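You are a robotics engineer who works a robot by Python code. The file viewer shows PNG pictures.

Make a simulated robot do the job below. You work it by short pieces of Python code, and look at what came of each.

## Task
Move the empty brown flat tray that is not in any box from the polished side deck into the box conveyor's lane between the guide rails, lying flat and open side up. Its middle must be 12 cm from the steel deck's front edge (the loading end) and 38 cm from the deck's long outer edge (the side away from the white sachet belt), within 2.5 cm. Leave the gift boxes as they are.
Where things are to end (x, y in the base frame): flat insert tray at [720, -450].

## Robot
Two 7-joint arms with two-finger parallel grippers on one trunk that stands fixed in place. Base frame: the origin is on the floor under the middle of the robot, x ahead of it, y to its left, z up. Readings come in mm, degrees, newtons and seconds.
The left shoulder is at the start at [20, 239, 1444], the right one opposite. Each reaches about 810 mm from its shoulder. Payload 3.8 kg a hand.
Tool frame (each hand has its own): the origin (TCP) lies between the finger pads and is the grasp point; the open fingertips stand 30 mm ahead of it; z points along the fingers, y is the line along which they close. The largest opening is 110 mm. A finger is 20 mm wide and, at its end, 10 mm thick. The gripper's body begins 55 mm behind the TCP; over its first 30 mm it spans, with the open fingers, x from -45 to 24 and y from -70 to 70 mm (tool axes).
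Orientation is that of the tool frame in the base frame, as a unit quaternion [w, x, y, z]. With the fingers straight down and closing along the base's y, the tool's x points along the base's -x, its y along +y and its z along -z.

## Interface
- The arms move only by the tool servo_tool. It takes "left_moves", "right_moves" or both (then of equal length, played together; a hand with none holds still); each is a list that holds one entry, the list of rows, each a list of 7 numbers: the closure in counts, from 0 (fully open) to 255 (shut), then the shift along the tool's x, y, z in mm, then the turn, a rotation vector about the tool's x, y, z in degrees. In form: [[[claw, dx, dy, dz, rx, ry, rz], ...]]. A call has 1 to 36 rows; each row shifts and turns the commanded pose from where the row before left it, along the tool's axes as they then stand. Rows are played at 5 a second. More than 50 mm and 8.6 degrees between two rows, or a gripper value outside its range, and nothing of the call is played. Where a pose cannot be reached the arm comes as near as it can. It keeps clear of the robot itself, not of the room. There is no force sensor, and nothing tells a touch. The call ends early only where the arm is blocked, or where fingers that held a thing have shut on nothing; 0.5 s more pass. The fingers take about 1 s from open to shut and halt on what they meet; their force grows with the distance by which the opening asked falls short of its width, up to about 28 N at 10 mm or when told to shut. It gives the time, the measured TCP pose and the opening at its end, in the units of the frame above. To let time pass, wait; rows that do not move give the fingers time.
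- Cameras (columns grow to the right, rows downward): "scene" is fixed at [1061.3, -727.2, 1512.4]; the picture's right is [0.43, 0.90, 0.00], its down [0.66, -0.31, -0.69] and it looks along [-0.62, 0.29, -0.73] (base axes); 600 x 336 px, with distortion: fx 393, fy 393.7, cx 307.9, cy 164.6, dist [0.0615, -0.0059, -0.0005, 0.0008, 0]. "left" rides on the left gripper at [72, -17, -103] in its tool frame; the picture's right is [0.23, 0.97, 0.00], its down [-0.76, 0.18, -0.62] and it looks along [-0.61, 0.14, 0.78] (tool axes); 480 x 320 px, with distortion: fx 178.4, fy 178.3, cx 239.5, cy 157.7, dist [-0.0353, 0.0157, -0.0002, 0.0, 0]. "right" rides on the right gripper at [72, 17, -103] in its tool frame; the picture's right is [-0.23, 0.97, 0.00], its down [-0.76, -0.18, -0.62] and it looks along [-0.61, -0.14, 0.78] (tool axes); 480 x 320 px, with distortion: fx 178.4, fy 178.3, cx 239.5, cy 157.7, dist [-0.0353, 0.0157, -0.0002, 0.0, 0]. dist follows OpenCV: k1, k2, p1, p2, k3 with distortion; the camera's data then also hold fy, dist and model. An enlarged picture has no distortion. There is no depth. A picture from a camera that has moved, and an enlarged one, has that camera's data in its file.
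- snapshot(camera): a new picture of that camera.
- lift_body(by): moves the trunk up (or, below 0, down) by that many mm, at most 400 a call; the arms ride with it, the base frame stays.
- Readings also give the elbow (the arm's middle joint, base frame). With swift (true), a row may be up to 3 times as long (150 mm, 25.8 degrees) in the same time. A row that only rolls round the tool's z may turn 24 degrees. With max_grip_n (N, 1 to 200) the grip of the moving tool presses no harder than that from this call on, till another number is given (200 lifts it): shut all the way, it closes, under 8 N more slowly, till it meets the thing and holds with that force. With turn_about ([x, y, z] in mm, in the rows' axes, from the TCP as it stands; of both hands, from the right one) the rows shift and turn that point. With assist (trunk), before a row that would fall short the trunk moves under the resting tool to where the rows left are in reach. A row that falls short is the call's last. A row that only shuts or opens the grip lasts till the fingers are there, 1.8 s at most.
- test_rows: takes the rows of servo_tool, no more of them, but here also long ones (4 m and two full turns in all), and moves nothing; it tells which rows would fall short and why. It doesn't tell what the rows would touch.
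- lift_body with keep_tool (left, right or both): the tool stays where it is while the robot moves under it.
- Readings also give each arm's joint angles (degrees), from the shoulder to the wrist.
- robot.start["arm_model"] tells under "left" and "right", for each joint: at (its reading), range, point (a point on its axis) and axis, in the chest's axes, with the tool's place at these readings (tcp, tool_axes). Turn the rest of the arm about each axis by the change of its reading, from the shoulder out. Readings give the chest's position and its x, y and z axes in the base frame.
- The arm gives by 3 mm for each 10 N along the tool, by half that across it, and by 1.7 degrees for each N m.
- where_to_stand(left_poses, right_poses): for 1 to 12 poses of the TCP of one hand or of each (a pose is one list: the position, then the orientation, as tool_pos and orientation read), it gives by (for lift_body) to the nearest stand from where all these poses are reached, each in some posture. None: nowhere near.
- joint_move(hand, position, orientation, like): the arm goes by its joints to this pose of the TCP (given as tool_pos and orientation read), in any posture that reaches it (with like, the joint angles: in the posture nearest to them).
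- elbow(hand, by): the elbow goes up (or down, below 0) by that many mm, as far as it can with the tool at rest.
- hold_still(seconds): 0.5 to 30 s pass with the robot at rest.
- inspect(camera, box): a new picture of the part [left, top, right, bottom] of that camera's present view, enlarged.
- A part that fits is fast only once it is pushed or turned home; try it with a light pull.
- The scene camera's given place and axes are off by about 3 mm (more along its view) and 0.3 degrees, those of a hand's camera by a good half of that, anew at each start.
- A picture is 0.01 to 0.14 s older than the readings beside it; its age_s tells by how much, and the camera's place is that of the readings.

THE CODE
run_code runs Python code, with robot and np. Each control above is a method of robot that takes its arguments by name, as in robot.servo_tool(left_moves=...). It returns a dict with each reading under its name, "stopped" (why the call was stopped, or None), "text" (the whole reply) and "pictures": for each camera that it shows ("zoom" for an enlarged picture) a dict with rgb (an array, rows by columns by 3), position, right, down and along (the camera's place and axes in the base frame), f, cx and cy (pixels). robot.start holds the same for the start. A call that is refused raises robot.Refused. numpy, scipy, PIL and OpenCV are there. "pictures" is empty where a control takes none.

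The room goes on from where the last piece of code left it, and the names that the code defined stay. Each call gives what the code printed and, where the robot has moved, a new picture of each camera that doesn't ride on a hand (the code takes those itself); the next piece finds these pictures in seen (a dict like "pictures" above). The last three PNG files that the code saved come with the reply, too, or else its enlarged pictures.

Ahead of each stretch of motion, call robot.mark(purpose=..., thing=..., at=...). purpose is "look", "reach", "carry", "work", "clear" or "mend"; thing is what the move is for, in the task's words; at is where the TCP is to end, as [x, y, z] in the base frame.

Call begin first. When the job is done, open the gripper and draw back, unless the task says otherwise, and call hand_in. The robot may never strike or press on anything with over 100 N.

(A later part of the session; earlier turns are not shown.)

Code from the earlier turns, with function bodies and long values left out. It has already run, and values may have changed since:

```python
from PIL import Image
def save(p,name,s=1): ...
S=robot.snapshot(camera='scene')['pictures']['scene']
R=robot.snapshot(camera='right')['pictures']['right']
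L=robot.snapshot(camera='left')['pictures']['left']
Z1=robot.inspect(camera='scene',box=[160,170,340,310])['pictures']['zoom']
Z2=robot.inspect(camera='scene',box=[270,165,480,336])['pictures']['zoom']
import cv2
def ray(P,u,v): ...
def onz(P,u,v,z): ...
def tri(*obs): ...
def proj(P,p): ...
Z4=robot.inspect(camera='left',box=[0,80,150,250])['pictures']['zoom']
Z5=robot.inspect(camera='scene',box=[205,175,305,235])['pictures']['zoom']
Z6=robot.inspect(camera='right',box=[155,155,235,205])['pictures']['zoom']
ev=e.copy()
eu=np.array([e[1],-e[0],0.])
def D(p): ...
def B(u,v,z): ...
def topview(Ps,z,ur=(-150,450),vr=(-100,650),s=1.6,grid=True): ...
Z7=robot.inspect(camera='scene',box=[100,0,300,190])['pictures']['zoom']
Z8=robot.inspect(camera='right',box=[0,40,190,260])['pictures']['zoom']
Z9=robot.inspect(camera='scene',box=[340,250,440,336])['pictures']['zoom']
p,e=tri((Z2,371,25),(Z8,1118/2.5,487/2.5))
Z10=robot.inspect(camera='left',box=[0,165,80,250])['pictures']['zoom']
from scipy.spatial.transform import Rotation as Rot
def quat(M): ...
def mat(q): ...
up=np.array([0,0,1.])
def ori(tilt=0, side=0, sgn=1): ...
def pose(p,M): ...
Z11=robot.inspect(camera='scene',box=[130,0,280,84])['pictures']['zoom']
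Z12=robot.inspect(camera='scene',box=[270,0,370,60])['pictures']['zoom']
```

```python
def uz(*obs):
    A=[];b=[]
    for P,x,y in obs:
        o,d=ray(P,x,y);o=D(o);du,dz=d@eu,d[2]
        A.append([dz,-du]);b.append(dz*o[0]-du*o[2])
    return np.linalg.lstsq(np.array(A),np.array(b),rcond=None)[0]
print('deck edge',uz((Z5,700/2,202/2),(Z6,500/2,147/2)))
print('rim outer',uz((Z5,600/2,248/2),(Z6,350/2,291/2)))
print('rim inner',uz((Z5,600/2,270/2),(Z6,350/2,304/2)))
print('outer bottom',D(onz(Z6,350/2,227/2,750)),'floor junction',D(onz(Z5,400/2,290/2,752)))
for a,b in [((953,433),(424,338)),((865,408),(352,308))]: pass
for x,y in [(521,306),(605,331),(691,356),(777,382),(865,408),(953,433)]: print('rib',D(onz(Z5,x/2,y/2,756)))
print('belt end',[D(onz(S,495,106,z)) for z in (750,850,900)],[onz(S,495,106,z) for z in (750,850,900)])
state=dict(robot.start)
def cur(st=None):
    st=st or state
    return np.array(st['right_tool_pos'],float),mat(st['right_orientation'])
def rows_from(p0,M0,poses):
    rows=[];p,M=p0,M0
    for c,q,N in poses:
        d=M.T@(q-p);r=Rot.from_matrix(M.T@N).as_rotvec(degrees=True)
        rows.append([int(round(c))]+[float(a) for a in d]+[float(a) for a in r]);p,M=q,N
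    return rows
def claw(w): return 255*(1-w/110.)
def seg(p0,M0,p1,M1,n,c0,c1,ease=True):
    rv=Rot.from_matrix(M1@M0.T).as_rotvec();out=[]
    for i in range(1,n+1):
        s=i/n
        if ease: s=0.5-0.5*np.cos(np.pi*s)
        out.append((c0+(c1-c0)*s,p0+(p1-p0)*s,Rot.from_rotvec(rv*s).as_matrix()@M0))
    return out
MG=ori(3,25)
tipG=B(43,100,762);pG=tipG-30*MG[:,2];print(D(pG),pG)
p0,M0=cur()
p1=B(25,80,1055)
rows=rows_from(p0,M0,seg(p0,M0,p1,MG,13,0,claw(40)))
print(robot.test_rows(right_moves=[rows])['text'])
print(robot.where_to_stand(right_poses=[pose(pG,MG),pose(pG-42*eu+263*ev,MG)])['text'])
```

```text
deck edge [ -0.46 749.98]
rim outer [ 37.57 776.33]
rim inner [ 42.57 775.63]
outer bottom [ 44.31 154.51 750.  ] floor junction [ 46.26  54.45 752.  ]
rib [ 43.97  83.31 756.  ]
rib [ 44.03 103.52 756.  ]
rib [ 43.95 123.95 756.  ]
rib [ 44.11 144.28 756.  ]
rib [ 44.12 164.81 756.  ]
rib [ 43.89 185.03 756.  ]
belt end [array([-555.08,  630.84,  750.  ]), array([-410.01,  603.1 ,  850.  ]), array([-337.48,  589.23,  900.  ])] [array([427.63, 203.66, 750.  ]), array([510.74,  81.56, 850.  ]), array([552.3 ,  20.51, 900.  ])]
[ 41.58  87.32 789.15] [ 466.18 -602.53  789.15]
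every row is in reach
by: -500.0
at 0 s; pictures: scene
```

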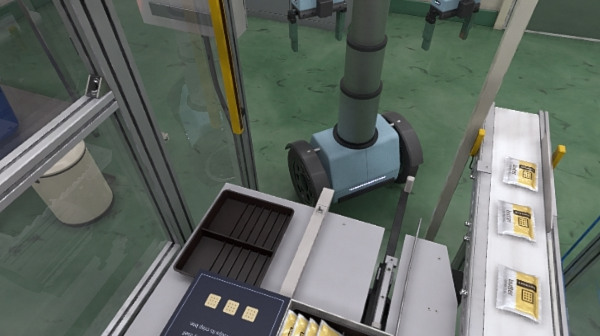

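```python
AM=robot.start['arm_model']['right']
def fk(q,chest=np.zeros(3)):
    Rm=np.eye(3);t=np.zeros(3);pts=[]
    for i in range(7):
        a=np.array(AM['axis'][i]);pt=np.array(AM['point'][i]);pts.append(Rm@pt+t+chest)
        Ri=Rot.from_rotvec(a/np.linalg.norm(a)*np.radians(q[i]-AM['at'][i])).as_matrix()
        t=Rm@(pt-Ri@pt)+t;Rm=Rm@Ri
    return Rm@np.array(AM['tcp'])+t+chest,Rm@np.array(AM['tool_axes']).T,pts
for e4 in (2,5,10,15,20,30,40,50):
    q=list(AM['at']);q[3]=e4;_,_,pts=fk(q);print(e4,np.linalg.norm(pts[5]-pts[1]))
for tilt,side in [(3,25),(6,20),(6,25),(6,30),(0,30),(6,35),(0,35)]:
    M=ori(tilt,side);g=B(43,100,762)-30*M[:,2];t=g-42*eu+263*ev
    w=t-190*M[:,2];w0=g-190*M[:,2]
    print(tilt,side,np.linalg.norm((w0-[20,-239,0])[:2]),np.linalg.norm((w-[20,-239,0])[:2]),w[2],robot.where_to_stand(right_poses=[pose(g,M)])['text'],robot.where_to_stand(right_poses=[pose(g,M),pose(t,M)])['text'])
print('belt corner',tri((S,1237/2.5,266/2.5),(L,742/2.5,372/2.5)),tri((S,1345/2.5,287/2.5),(L,772/2.5,458/2.5)))
```

```text
2 620.8058332999882
5 621.8601030848805
10 622.671400994155
15 622.2992771579948
20 620.7444432938063
30 614.1007975763351
40 602.791275066598
50 586.9023978929373
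3 25 564.0555700845931 574.3622836417861 961.1144592168287 by: -500.0 by: -500.0
6 20 552.4516419222962 572.0153987581033 967.5998749832679 by: -400.0 by: -500.0
6 25 553.6574949387806 564.9284186307539 960.2954463931572 by: -500.0 by: -500.0
6 30 555.5355009034937 558.743914124946 951.4818697219303 by: -500.0 by: -500.0
0 30 575.4020230320901 577.0525693278121 952.5255888325765 by: -500.0 by: -500.0
6 35 557.9949300665663 553.4696025624647 941.2262216098384 by: -500.0 by: -500.0
0 35 576.7411723538044 570.9801172824715 942.2134497435783 by: -500.0 by: -500.0
belt corner (array([469.9, 148.2, 800.6]), [5.6, 5.6]) (array([554.3, 216. , 808.6]), [5.6, 5.6])
at 0 s; pictures: scene
```

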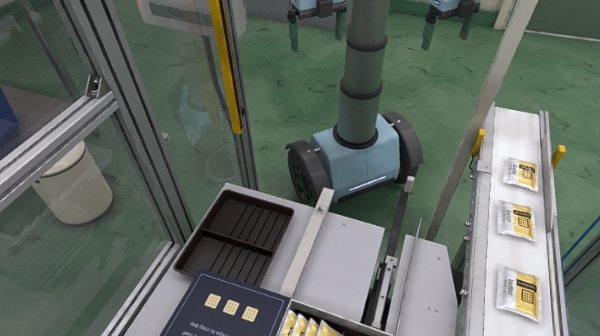

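```python
from scipy.optimize import least_squares
lo=np.array(AM['range'])[:,0];hi=np.array(AM['range'])[:,1]
def ik(p,M,chest,q0,w=0.02):
    def f(q):
        a,N,_=fk(q,chest);return np.r_[a-p,5*Rot.from_matrix(N@M.T).as_rotvec(degrees=True),w*(q-q0)]
    r=least_squares(f,np.clip(q0,lo+.1,hi-.1),bounds=(lo,hi));return r.x,np.linalg.norm(r.fun[:6]),fk(r.x,chest)[2][3]
print([onz(L,722/2.5,317/2.5,z) for z in (650,700,750)],onz(L,743/2.5,350/2.5,800))
MG=ori(6,22)
p1=B(25,80,1055)
q=np.array(state['right_joint angles'])
for c,p,M in seg(p0,M0,p1,MG,13,0,0):
    q,e,el=ik(p,M,np.array([0,0,1444.6]),q);print(q.round(0),round(e,1),D(el).round(0))
pG=B(43,100,762)-30*MG[:,2]
for dz in (-300,-350,-400):
    qq=q
    for p in (pG+60*up,pG,pG-42*eu+50*up,pG-42*eu+130*ev+50*up,pG-42*eu+263*ev+50*up,pG-42*eu+263*ev):
        qq,e,el=ik(p,MG,np.array([0,0,1444.6+dz]),qq);print(dz,qq.round(0),round(e,1),D(el).round(0))
```

```text
[array([497.26, 180.73, 650.  ]), array([474.26, 159.31, 700.  ]), array([451.26, 137.89, 750.  ])] [453.12 145.72 800.  ]
[ -13.   18.    9.  125.   21. -113.    3.] 0.0 [-487.  -69. 1139.]
[ -12.   19.   10.  123.   22. -111.    0.] 0.0 [-478.  -72. 1142.]
[ -11.   21.   11.  121.   25. -109.   -4.] 0.0 [-465.  -76. 1146.]
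[  -9.   24.   13.  117.   28. -106.  -10.] 0.0 [-448.  -81. 1152.]
[  -7.   27.   15.  112.   32. -102.  -17.] 0.0 [-428.  -85. 1160.]
[ -5.  30.  17. 106.  36. -98. -25.] 0.0 [-407.  -87. 1170.]
[ -1.  34.  18.  98.  40. -94. -35.] 0.0 [-384.  -87. 1181.]
[  3.  37.  17.  89.  44. -90. -45.] 0.0 [-361.  -82. 1193.]
[  8.  39.  17.  80.  47. -87. -55.] 0.0 [-339.  -75. 1206.]
[ 13.  41.  15.  71.  49. -85. -64.] 0.0 [-319.  -65. 1219.]
[ 19.  42.  14.  62.  51. -83. -72.] 0.0 [-303.  -55. 1231.]
[ 23.  43.  13.  56.  52. -82. -77.] 0.0 [-291.  -47. 1241.]
[ 24.  43.  12.  54.  52. -82. -79.] 0.0 [-287.  -44. 1245.]
-300 [ 31.  47.  11.  60.  52. -93. -73.] 0.0 [-266.  -45.  974.]
-300 [ 29.  44.  10.  53.  51. -85. -78.] 0.0 [-272.  -36.  961.]
-300 [ 18.  45.  18.  75.  54. -95. -67.] 0.0 [-297.  -69.  944.]
-300 [ 33.  35.   5.  71.  44. -93. -59.] 0.0 [-279.   17.  942.]
-300 [ 50.  23.  -6.  52.  34. -85. -55.] 0.0 [-269.  119.  977.]
-300 [ 49.  21.  -6.  44.  34. -77. -59.] 0.0 [-274.  123.  971.]
-350 [ 34.  49.  11.  64.  53. -98. -70.] 0.0 [-257.  -48.  940.]
-350 [ 30.  47.  11.  59.  52. -91. -73.] 0.0 [-268.  -45.  922.]
-350 [  21.   48.   18.   79.   55. -101.  -63.] 0.0 [-286.  -71.  909.]
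-350 [ 37.  37.   4.  74.  45. -99. -55.] 0.0 [-267.   17.  908.]
-350 [ 53.  24.  -7.  56.  35. -91. -52.] 0.0 [-260.  117.  941.]
-350 [ 50.  23.  -7.  52.  35. -85. -55.] 0.0 [-268.  117.  928.]
-400 [  39.   51.   10.   66.   54. -104.  -67.] 0.0 [-247.  -47.  910.]
-400 [ 33.  49.  11.  63.  53. -97. -70.] 0.0 [-259.  -48.  887.]
-400 [  26.   50.   18.   80.   56. -107.  -61.] 0.0 [-272.  -68.  878.]
-400 [  42.   39.    3.   76.   46. -105.  -53.] 0.0 [-254.   20.  878.]
-400 [ 57.  26.  -8.  59.  37. -97. -50.] 0.0 [-250.  119.  912.]
-400 [ 53.  25.  -8.  56.  36. -91. -52.] 0.0 [-259.  115.  892.]
at 0 s; pictures: none, as the robot has not moved
```

```python
MG=ori(6,14)
p1=B(25,115,1045)
path=seg(p0,M0,p1,MG,13,0,claw(40))
path=[(c,p+ev*45*np.sin(np.pi*np.linalg.norm(p-p0)/np.linalg.norm(p1-p0)),M) for c,p,M in path]
q=np.array(state['right_joint angles'])
for c,p,M in path:
    q,e,el=ik(p,M,np.array([0,0,1444.6]),q);print(q.round(0),round(e,1),D(el).round(0))
pG=B(43,100,762)-30*MG[:,2]
for dz in (-350,):
    qq=q
    for p in (pG+60*up,pG,pG-42*eu+50*up,pG-42*eu+130*ev+50*up,pG-42*eu+263*ev+50*up,pG-42*eu+263*ev):
        qq,e,el=ik(p,MG,np.array([0,0,1444.6+dz]),qq);print(dz,qq.round(0),round(e,1),D(el).round(0))
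rows=rows_from(p0,M0,path)
r=robot.test_rows(right_moves=[rows]);print(r)
```

```text
[ -12.   17.    8.  125.   20. -113.    3.] 0.0 [-486.  -67. 1139.]
[ -10.   19.    8.  122.   21. -112.    1.] 0.0 [-474.  -63. 1140.]
[  -7.   20.    8.  119.   23. -110.   -2.] 0.0 [-456.  -58. 1142.]
[  -3.   22.    7.  114.   25. -108.   -7.] 0.0 [-433.  -51. 1147.]
[   1.   25.    7.  108.   27. -105.  -13.] 0.0 [-409.  -45. 1154.]
[   5.   28.    6.  101.   29. -101.  -20.] 0.0 [-385.  -40. 1164.]
[  9.  31.   6.  93.  32. -97. -29.] 0.0 [-362.  -37. 1177.]
[ 13.  33.   6.  85.  35. -93. -38.] 0.0 [-341.  -35. 1191.]
[ 17.  36.   6.  77.  38. -89. -48.] 0.0 [-322.  -32. 1205.]
[ 21.  38.   6.  69.  41. -86. -57.] 0.0 [-306.  -28. 1219.]
[ 25.  39.   5.  61.  42. -84. -65.] 0.0 [-293.  -23. 1232.]
[ 28.  40.   4.  56.  43. -82. -70.] 0.0 [-284.  -18. 1242.]
[ 29.  40.   4.  54.  43. -81. -72.] 0.0 [-280.  -16. 1245.]
-350 [  37.   49.    6.   65.   47. -101.  -67.] 0.0 [-252.  -38.  945.]
-350 [ 33.  46.   6.  61.  46. -94. -70.] 0.0 [-263.  -36.  926.]
-350 [  25.   48.   13.   79.   49. -104.  -60.] 0.0 [-278.  -62.  915.]
-350 [  41.   36.   -1.   72.   39. -103.  -53.] 0.0 [-260.   31.  918.]
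-350 [ 58.  23. -11.  51.  30. -94. -51.] 0.0 [-256.  136.  961.]
-350 [ 55.  22. -12.  46.  30. -87. -53.] 0.0 [-264.  137.  947.]
{'stopped': None, 'text': 'every row is in reach', 'every row is in reach': '', 'pictures': {}}
at 0 s; pictures: scene
```

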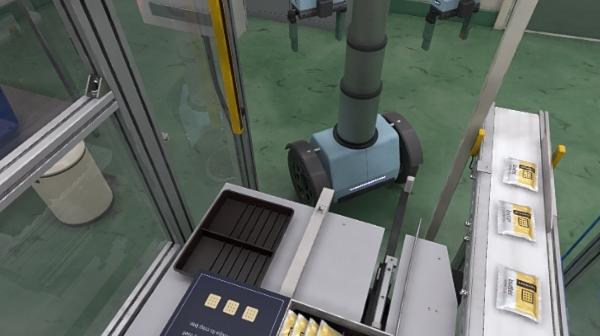

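```python
def report(r):
    global state
    state=r
    p,M=cur(r)
    print('stopped',r['stopped'],'t',r['t'],'tcp',D(p),'tip',D(p+30*M[:,2]),'w',r['right_gripper_width'],'elbow',D(r['right_elbow']),'q',r['right_joint angles'],'chest',r.get('chest position'))
    rv=Rot.from_matrix(M@MG.T).as_rotvec(degrees=True);print('rot from MG (u,v,z)',rv@eu,rv@ev,rv[2])
robot.mark(purpose='reach',thing='empty brown flat tray',at=[float(a) for a in pG])
r=robot.servo_tool(right_moves=[rows]);report(r)
R1=robot.snapshot(camera='right')['pictures']['right'];save(R1,'r.png',2.5)
```

```text
stopped None t 3.0 tcp [  26.12  116.72 1043.8 ] tip [  29.11  124.04 1014.86] w 40.9 elbow [-281.49  -15.71 1247.5 ] q [29.8, 41.0, 1.9, 52.8, 45.0, -80.6, -71.3] chest [-0.6, -0.5, 1444.6]
rot from MG (u,v,z) 0.13798097916045213 0.1188988183312091 -0.055391138466924915
at 3 s; pictures: scene, r.png
```

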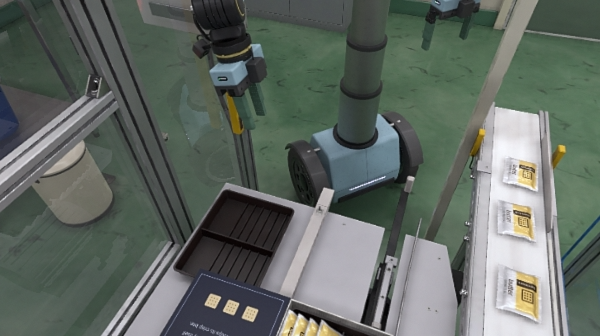

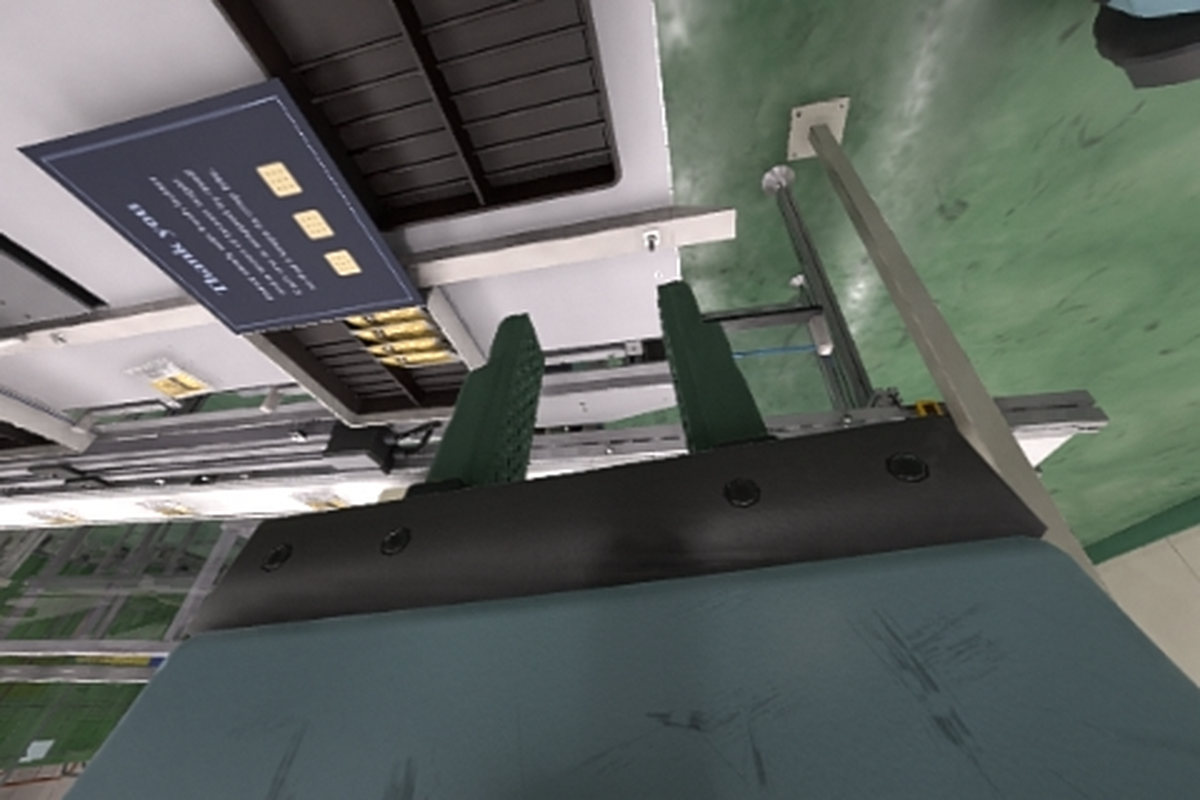

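```python
p,e=tri((Z1,181,234),(R1,277/2.5,78/2.5));print('lid corner',D(p),e)
p,e=tri((Z1,397,303),(R1,426/2.5,303/2.5));print('lid hinge',D(p),e)
p,e=tri((Z1,475,42),(R1,736/2.5,210/2.5));print('rail end',D(p),e)
Z13=robot.inspect(camera='right',box=[190,110,310,190])['pictures']['zoom'];save(Z13,'z1.png',2.5)
Z14=robot.inspect(camera='right',box=[80,0,280,133])['pictures']['zoom'];save(Z14,'z2.png',2.5)
```

```text
lid corner [249.95  79.82 788.4 ] [0.6, 0.6]
lid hinge [248.84 276.61 796.8 ] [0.6, 0.6]
rail end [-50.94 246.35 773.7 ] [1.8, 1.8]
at 3 s; pictures: z1.png, z2.png
```

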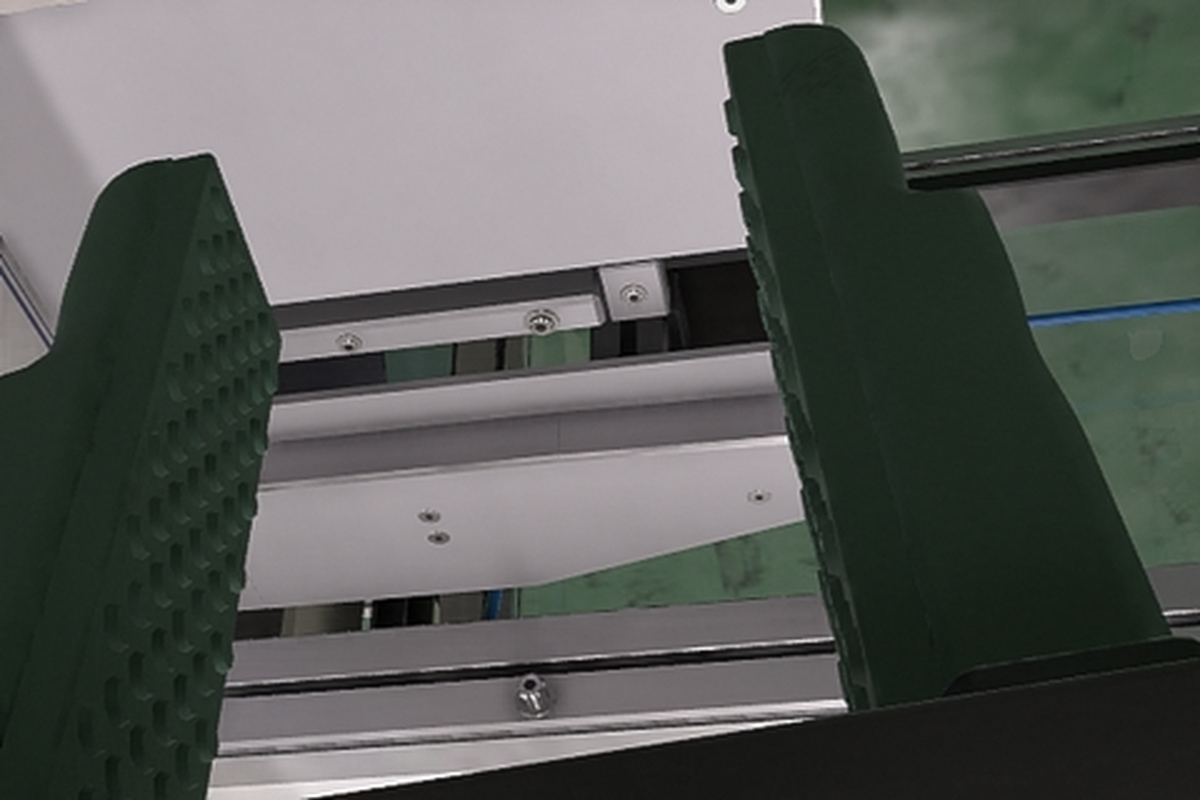

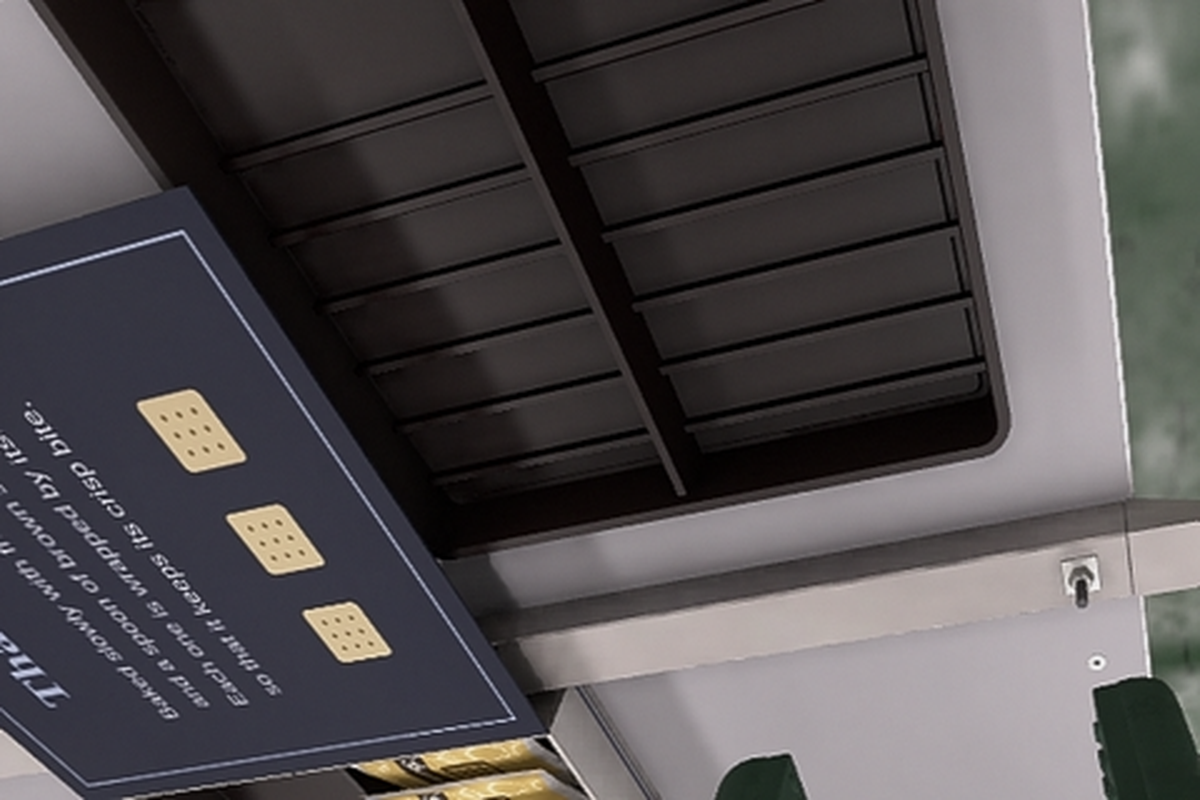

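```python
for nm,a,b in [('carrier screw',(594,152),(541,321)),('carrier screw2',(543,365),(348,342)),('deck screw',(897,448),(429,516))]:
    p,e=tri((Z9,a[0]/2,a[1]/2),(Z13,b[0]/2.5,b[1]/2.5));print(nm,D(p),e)
print('thin rail foot',D(onz(Z13,300/2.5,440/2.5,750)),D(onz(Z13,558/2.5,415/2.5,750)))
p,e=tri((Z1,465,86),(Z14,1082/2.5,603/2.5));print('rail stud top',D(p),e)
p,e=tri((Z5,953/2,433/2),(Z14,983/2.5,364/2.5));print('rib top',D(p),e)
print('rail lane side',D(onz(Z14,800/2.5,648/2.5,773)),'tray side',D(onz(Z14,800/2.5,489/2.5,776)),'rim',D(onz(Z14,970/2.5,200/2.5,776)),D(onz(Z14,936/2.5,10/2.5,776)))
r=robot.lift_body(by=-205);report(r)
print(r['left_tool_pos'],r['left_elbow'])
R2=robot.snapshot(camera='right')['pictures']['right'];save(R2,'r.png',2.5)
L2=robot.snapshot(camera='left')['pictures']['left'];save(L2,'l.png',2.5)
```

```text
carrier screw [ 96.73 441.13 745.3 ] [0.7, 0.7]
carrier screw2 [161.71 441.12 744.7 ] [0.6, 0.6]
deck screw [156.87 530.36 753.1 ] [1.1, 1.1]
thin rail foot [190.9  483.59 750.  ] [ 99.01 484.92 750.  ]
rail stud top [ 21.77 258.85 793.3 ] [0.8, 0.8]
rib top [ 44.31 185.43 756.8 ] [0.2, 0.2]
rail lane side [138.92 273.55 773.  ] tray side [114.3 205.8 776. ] rim [ 36.49 132.07 776.  ] [ 36.2   89.74 776.  ]
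stopped None t 6.0 tcp [ 26.48 118.06 839.8 ] tip [ 29.45 125.33 810.85] w 40.9 elbow [-278.37  -15.57 1043.4 ] q [29.6, 40.6, 2.8, 53.3, 44.1, -81.0, -71.2] chest [-0.8, 0.5, 1238.6]
rot from MG (u,v,z) 0.032993790759359945 0.18313938555992054 -0.20433549856087901
[356.9, -1.8, 802.4] [190.4, 243.2, 961.5]
at 6 s; pictures: scene, r.png, l.png
```

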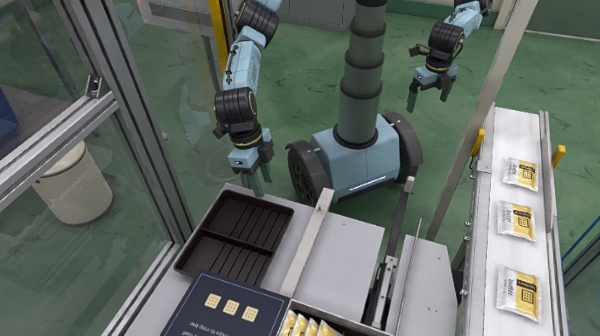

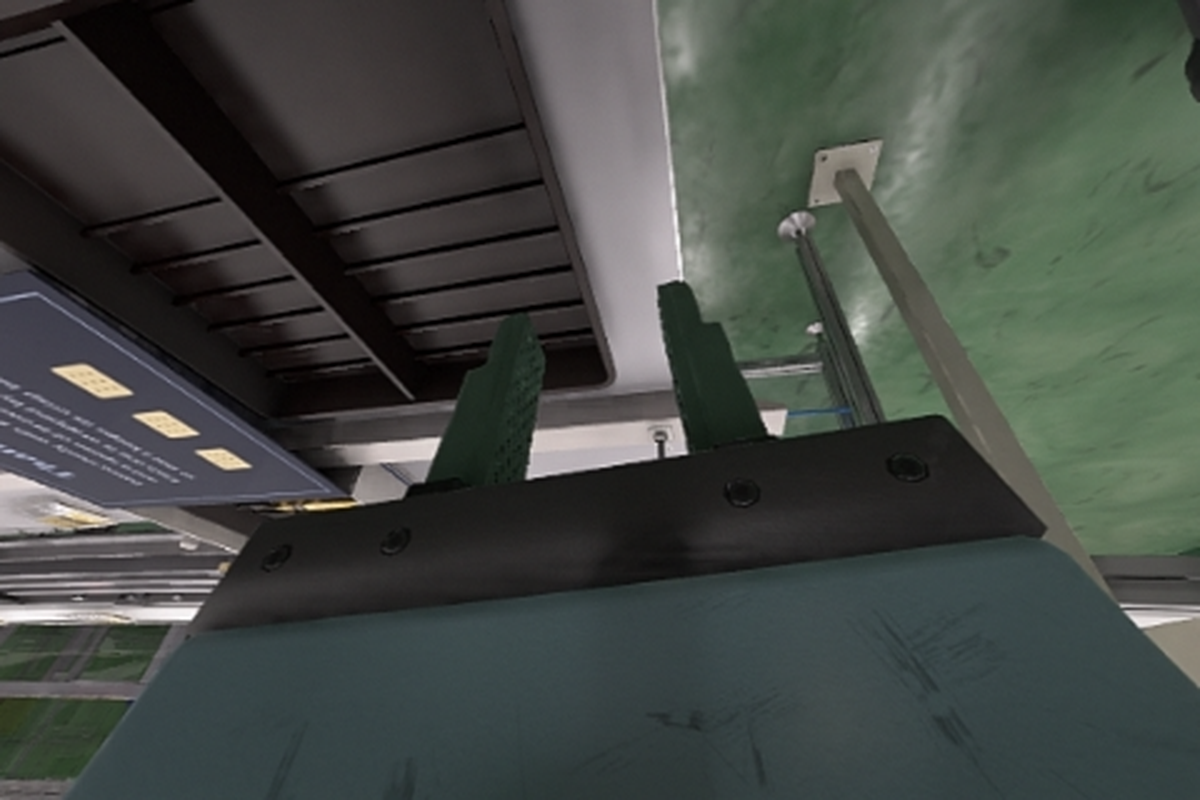

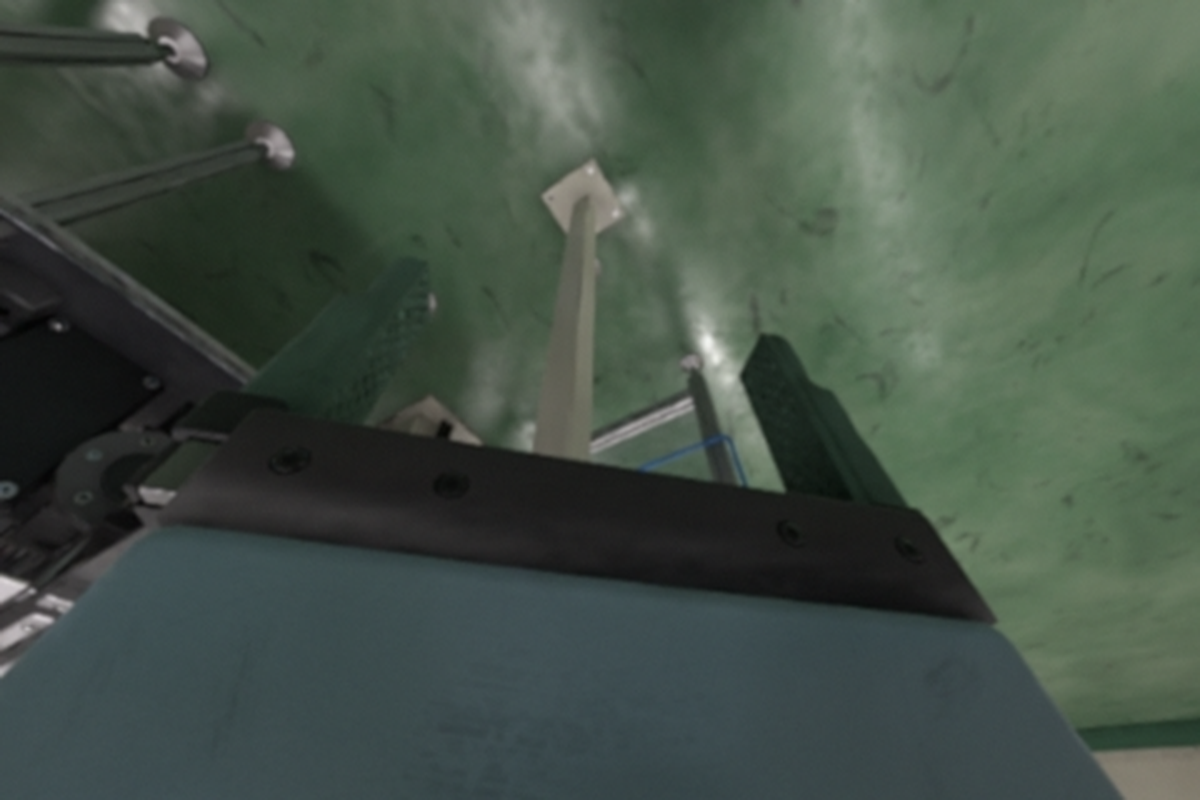

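```python
r=robot.lift_body(by=-135,keep_tool='right');report(r)
print(r['left_tool_pos'],r['left_elbow'])
Z15=robot.inspect(camera='right',box=[110,20,320,160])['pictures']['zoom']
im=cv2.resize((255*(Z15['rgb']/255.)**0.7).astype(np.uint8),None,fx=2.5,fy=2.5,interpolation=cv2.INTER_CUBIC)
def dot(im,P,p,s,col=(255,0,0)):
    a=(proj(P,p)+0.5)*s-0.5;cv2.circle(im,(int(round(a[0])),int(round(a[1]))),2,col,-1)
for v in range(60,200,20):
    dot(im,Z15,B(37.5,v,776),2.5);dot(im,Z15,B(42.5,v,776),2.5,(0,255,0));dot(im,Z15,B(0,v,750),2.5,(0,0,255))
for v in (83.3,103.5,124,144.3): dot(im,Z15,B(70,v,756.5),2.5,(255,255,0))
Image.fromarray(im).save('z1.png')
```

```text
stopped None t 8.7 tcp [ 26.05 117.21 840.2 ] tip [ 29.03 124.48 811.25] w 40.9 elbow [-259.44  -32.99  937.9 ] q [34.0, 46.8, 4.8, 68.6, 46.9, -99.5, -62.8] chest [-0.4, -0.8, 1104.3]
rot from MG (u,v,z) 0.032993790759359945 0.18313938555992054 -0.20433549856087901
[357.7, -2.6, 667.7] [187.1, 243.5, 828.6]
at 9 s; pictures: scene, z1.png
```

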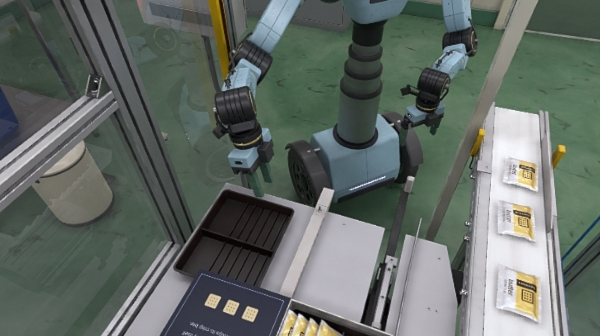

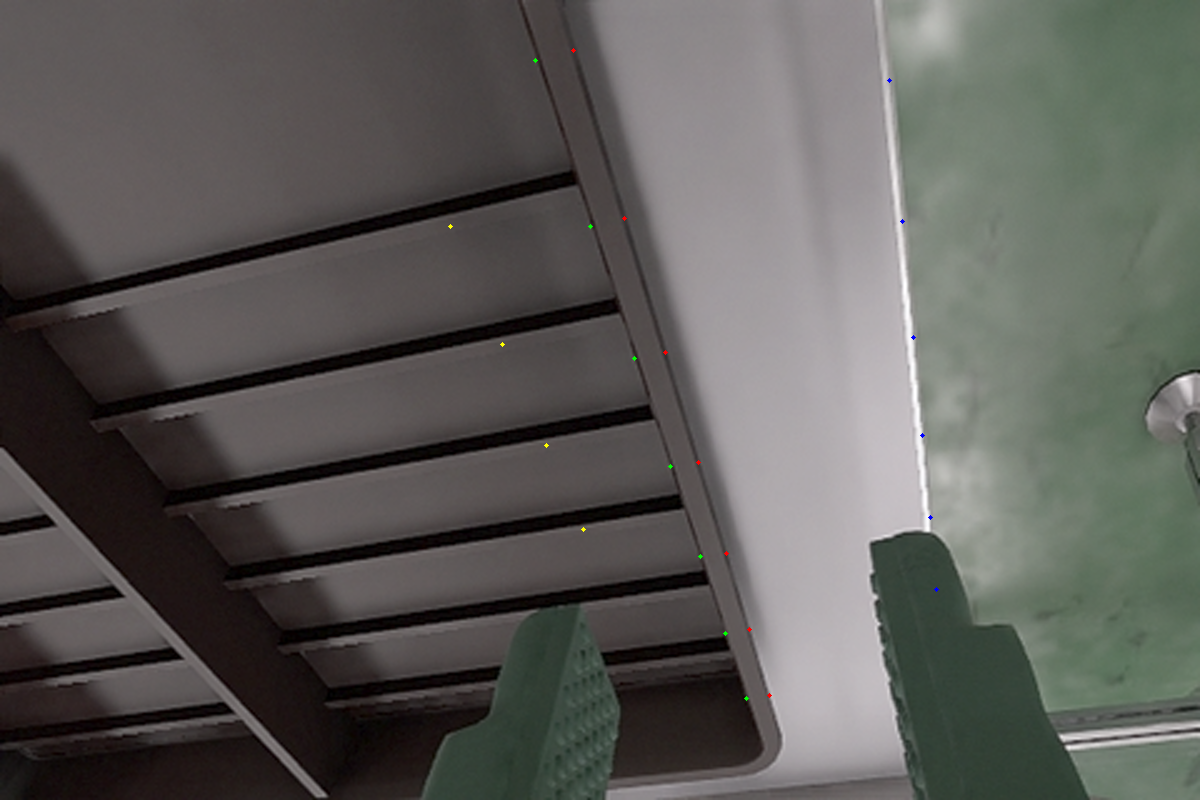

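```python
p0,M0=cur()
pG=B(41.3,114,761.5)-30*MG[:,2]
path=[]
n=6
for i in range(1,n+1):
    s=0.5-0.5*np.cos(np.pi*i/n);h=min(1,s*1.5)
    p=p0+(pG-p0)*np.array([h,h,s]);path.append((claw(40-12*s),p,MG))
path+=[(claw(28),pG,MG),(255,pG,MG)]
robot.mark(purpose='reach',thing='empty brown flat tray',at=[float(a) for a in pG])
r=robot.servo_tool(right_moves=[rows_from(p0,M0,path)]);report(r)
R3=robot.snapshot(camera='right')['pictures']['right'];save(R3,'r.png',2.5)
Z16=robot.inspect(camera='scene',box=[160,170,340,310])['pictures']['zoom'];save(Z16,'z1.png',2)
```

```text
stopped None t 10.7 tcp [ 38.77 106.88 790.1 ] tip [ 41.87 114.09 761.15] w 4.5 elbow [-262.69  -29.73  931.7 ] q [33.2, 45.6, 3.7, 60.3, 46.0, -91.8, -68.7] chest [-0.4, -0.8, 1104.2]
rot from MG (u,v,z) -0.12854470629142573 -0.20703900529862385 0.3616146869612385
at 11 s; pictures: scene, r.png, z1.png
```

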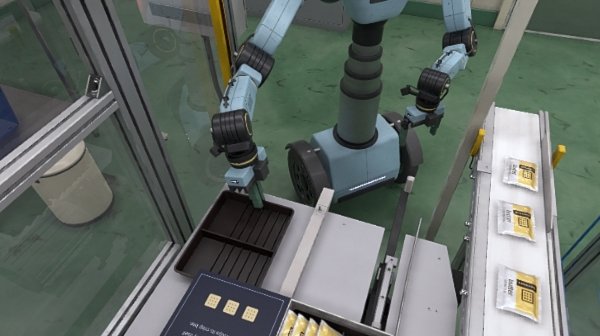

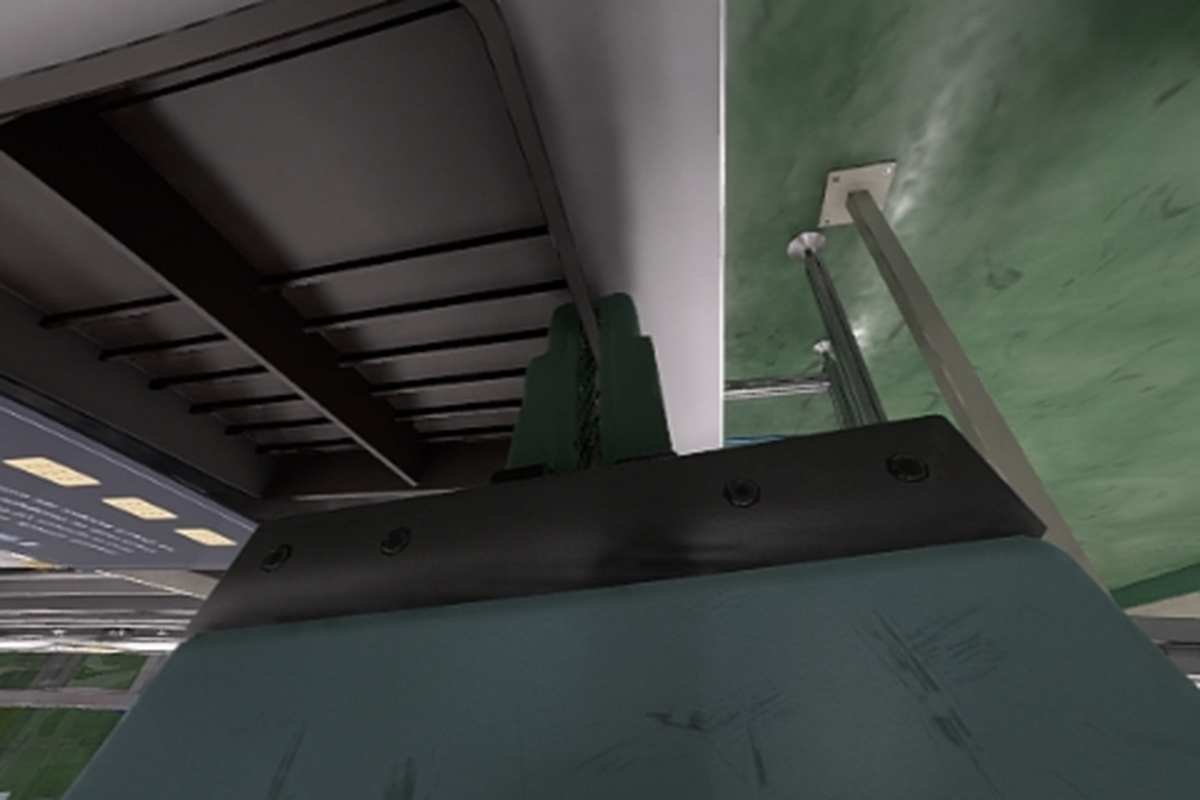

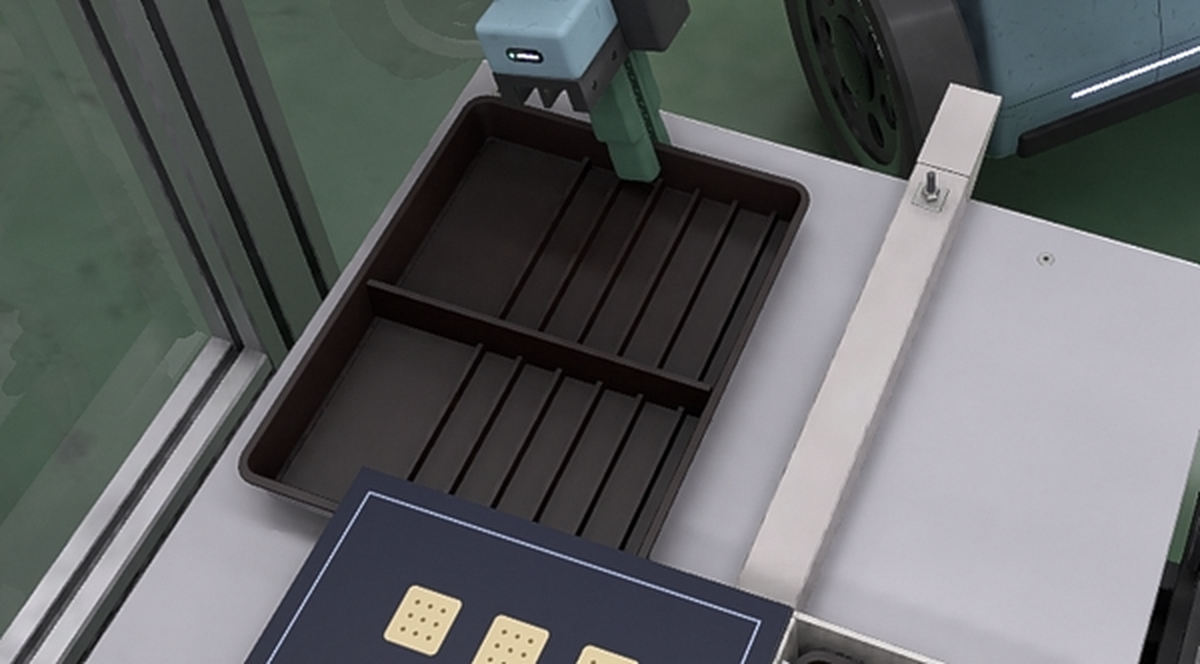

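```python
pT=pG-40*eu+265.5*ev
robot.mark(purpose='carry',thing='empty brown flat tray',at=[float(a) for a in pT])
offs=[(-4,0,1),(-14,0,2),(-27,0,3),(-38,1,9),(-44,4,24),(-46,10,44),(-46,18,60),(-46,24,66)]
path=[(255,pG+a*eu+b*ev+c*up,MG) for a,b,c in offs]
r=robot.servo_tool(right_moves=[rows_from(pG,MG,path)]);report(r);pc=path[-1][1]
R4=robot.snapshot(camera='right')['pictures']['right'];save(R4,'r.png',2.5)
Z17=robot.inspect(camera='scene',box=[160,140,350,280])['pictures']['zoom'];save(Z17,'z1.png',2)
```

```text
stopped None t 12.7 tcp [ -9.   130.41 856.3 ] tip [ -5.98 137.59 827.33] w 4.5 elbow [-268.44  -46.2   928.9 ] q [28.7, 47.0, 6.5, 80.8, 49.4, -103.8, -55.7] chest [-0.3, -0.7, 1104.2]
rot from MG (u,v,z) -0.19089083949010707 -0.059040063649996075 0.37667050264840574
at 13 s; pictures: scene, r.png, z1.png
```

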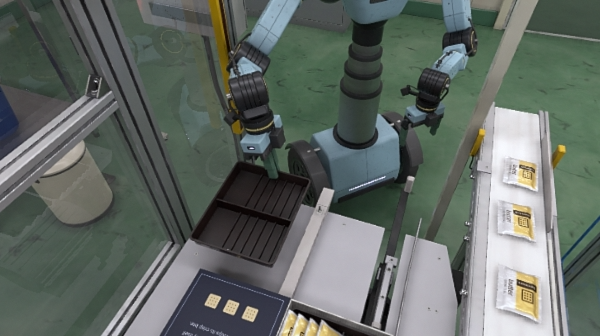

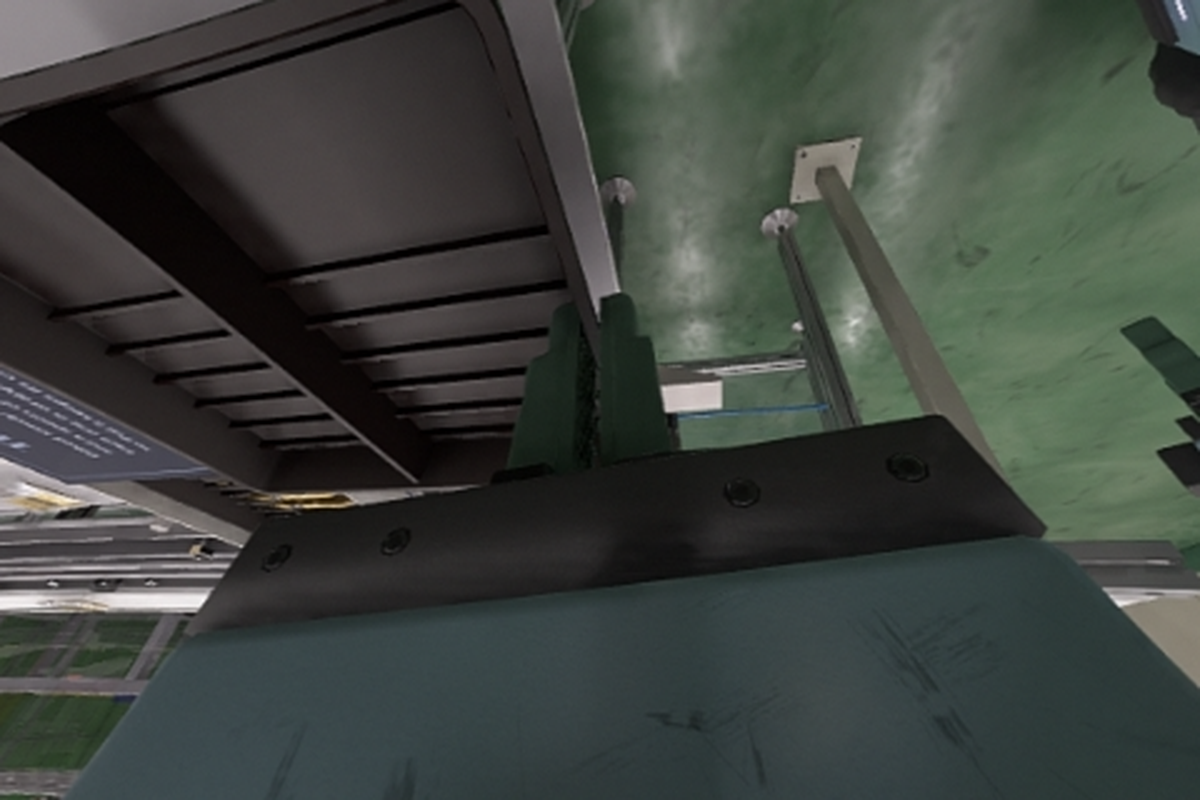

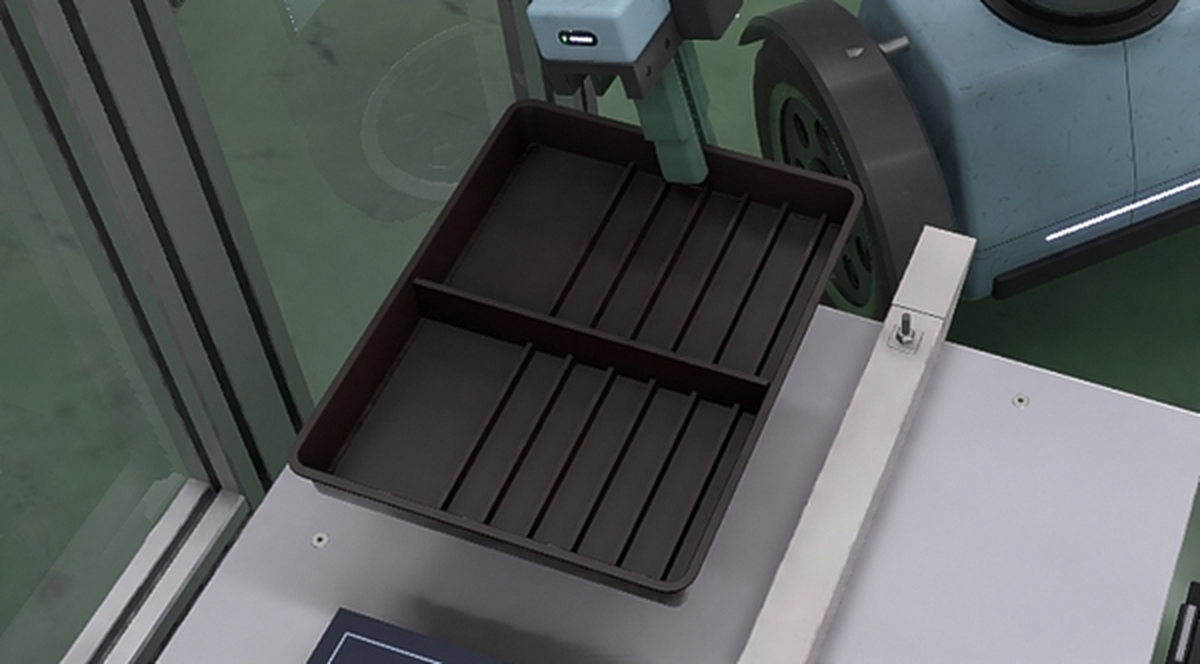

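```python
p,e=tri((Z17,770/2,383/2),(R4,419/2.5,482/2.5));print('divider end now',D(p),e)
p,e=tri((Z16,711/2,388/2),(R3,415/2.5,486/2.5));print('divider end before',D(p),e)
a=topview([Z16],776,ur=(-50,300),vr=(0,300),s=2.5);b=topview([Z17],840,ur=(-50,300),vr=(0,300),s=2.5)
Image.fromarray(np.hstack([a,b])).save('t1.png')
```

```text
divider end now [111.81 224.95 838.8 ] [0.2, 0.2]
divider end before [157.89 200.99 776.5 ] [0.2, 0.2]
at 13 s; pictures: t1.png
```

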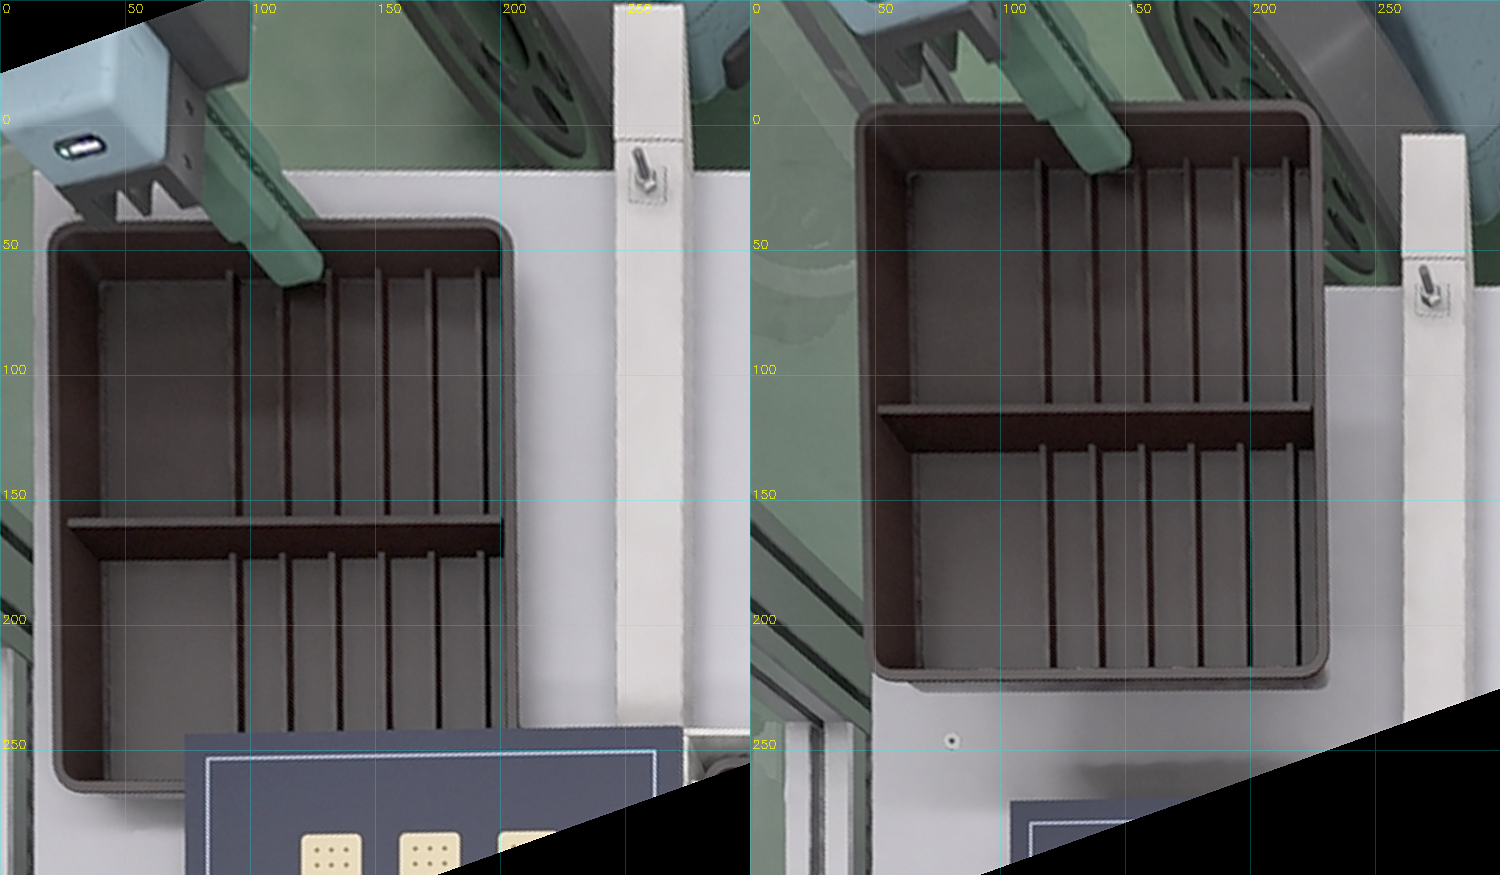

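```python
gG=pG+20*MG[:,2]
MT=Rot.from_rotvec(np.radians(-0.6)*up).as_matrix()@Rot.from_rotvec(-np.radians(1.6)*ev).as_matrix()@MG
def tp(a,b,c): return gG+a*eu+b*ev+c*up-20*MT[:,2]
pH=tp(-43,266,38)
path=seg(pc,MG,tp(-43,266,66),MT,10,255,255)
drop=[0,0,0,0,0,0,0,4,14,24]
path=[(c,p-d*up,M) for (c,p,M),d in zip(path,drop)]+[(255,pH,MT)]
rows=rows_from(pc,MG,path)
t=robot.test_rows(right_moves=[rows_from(pc,MG,path+[(255,tp(-40,266,0),MT)])])['text'];print(t)
if t.startswith('every'):
    robot.mark(purpose='carry',thing='empty brown flat tray',at=[float(a) for a in tp(-40,266,0)])
    r=robot.servo_tool(right_moves=[rows]);report(r);pc=pH;print(D(pH))
    R5=robot.snapshot(camera='right')['pictures']['right'];save(R5,'r.png',2.5)
    Z18=robot.inspect(camera='scene',box=[250,180,480,336])['pictures']['zoom'];save(Z18,'z1.png',2)
    Image.fromarray(topview([Z18],814,ur=(-50,300),vr=(200,550),s=2.5)).save('t1.png')
```

```text
every row is in reach
stopped None t 15.2 tcp [ -6.8  373.16 828.2 ] tip [ -2.76 380.18 799.31] w 4.5 elbow [-256.69  141.67  965.3 ] q [57.5, 22.3, -17.0, 48.8, 31.9, -88.6, -47.7] chest [-0.3, -0.8, 1104.2]
rot from MG (u,v,z) -0.4016156400965622 -1.8402404725387473 -0.5376011067404185
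[ -5.33 372.77 828.39]
at 15 s; pictures: scene, r.png, z1.png, t1.png
```

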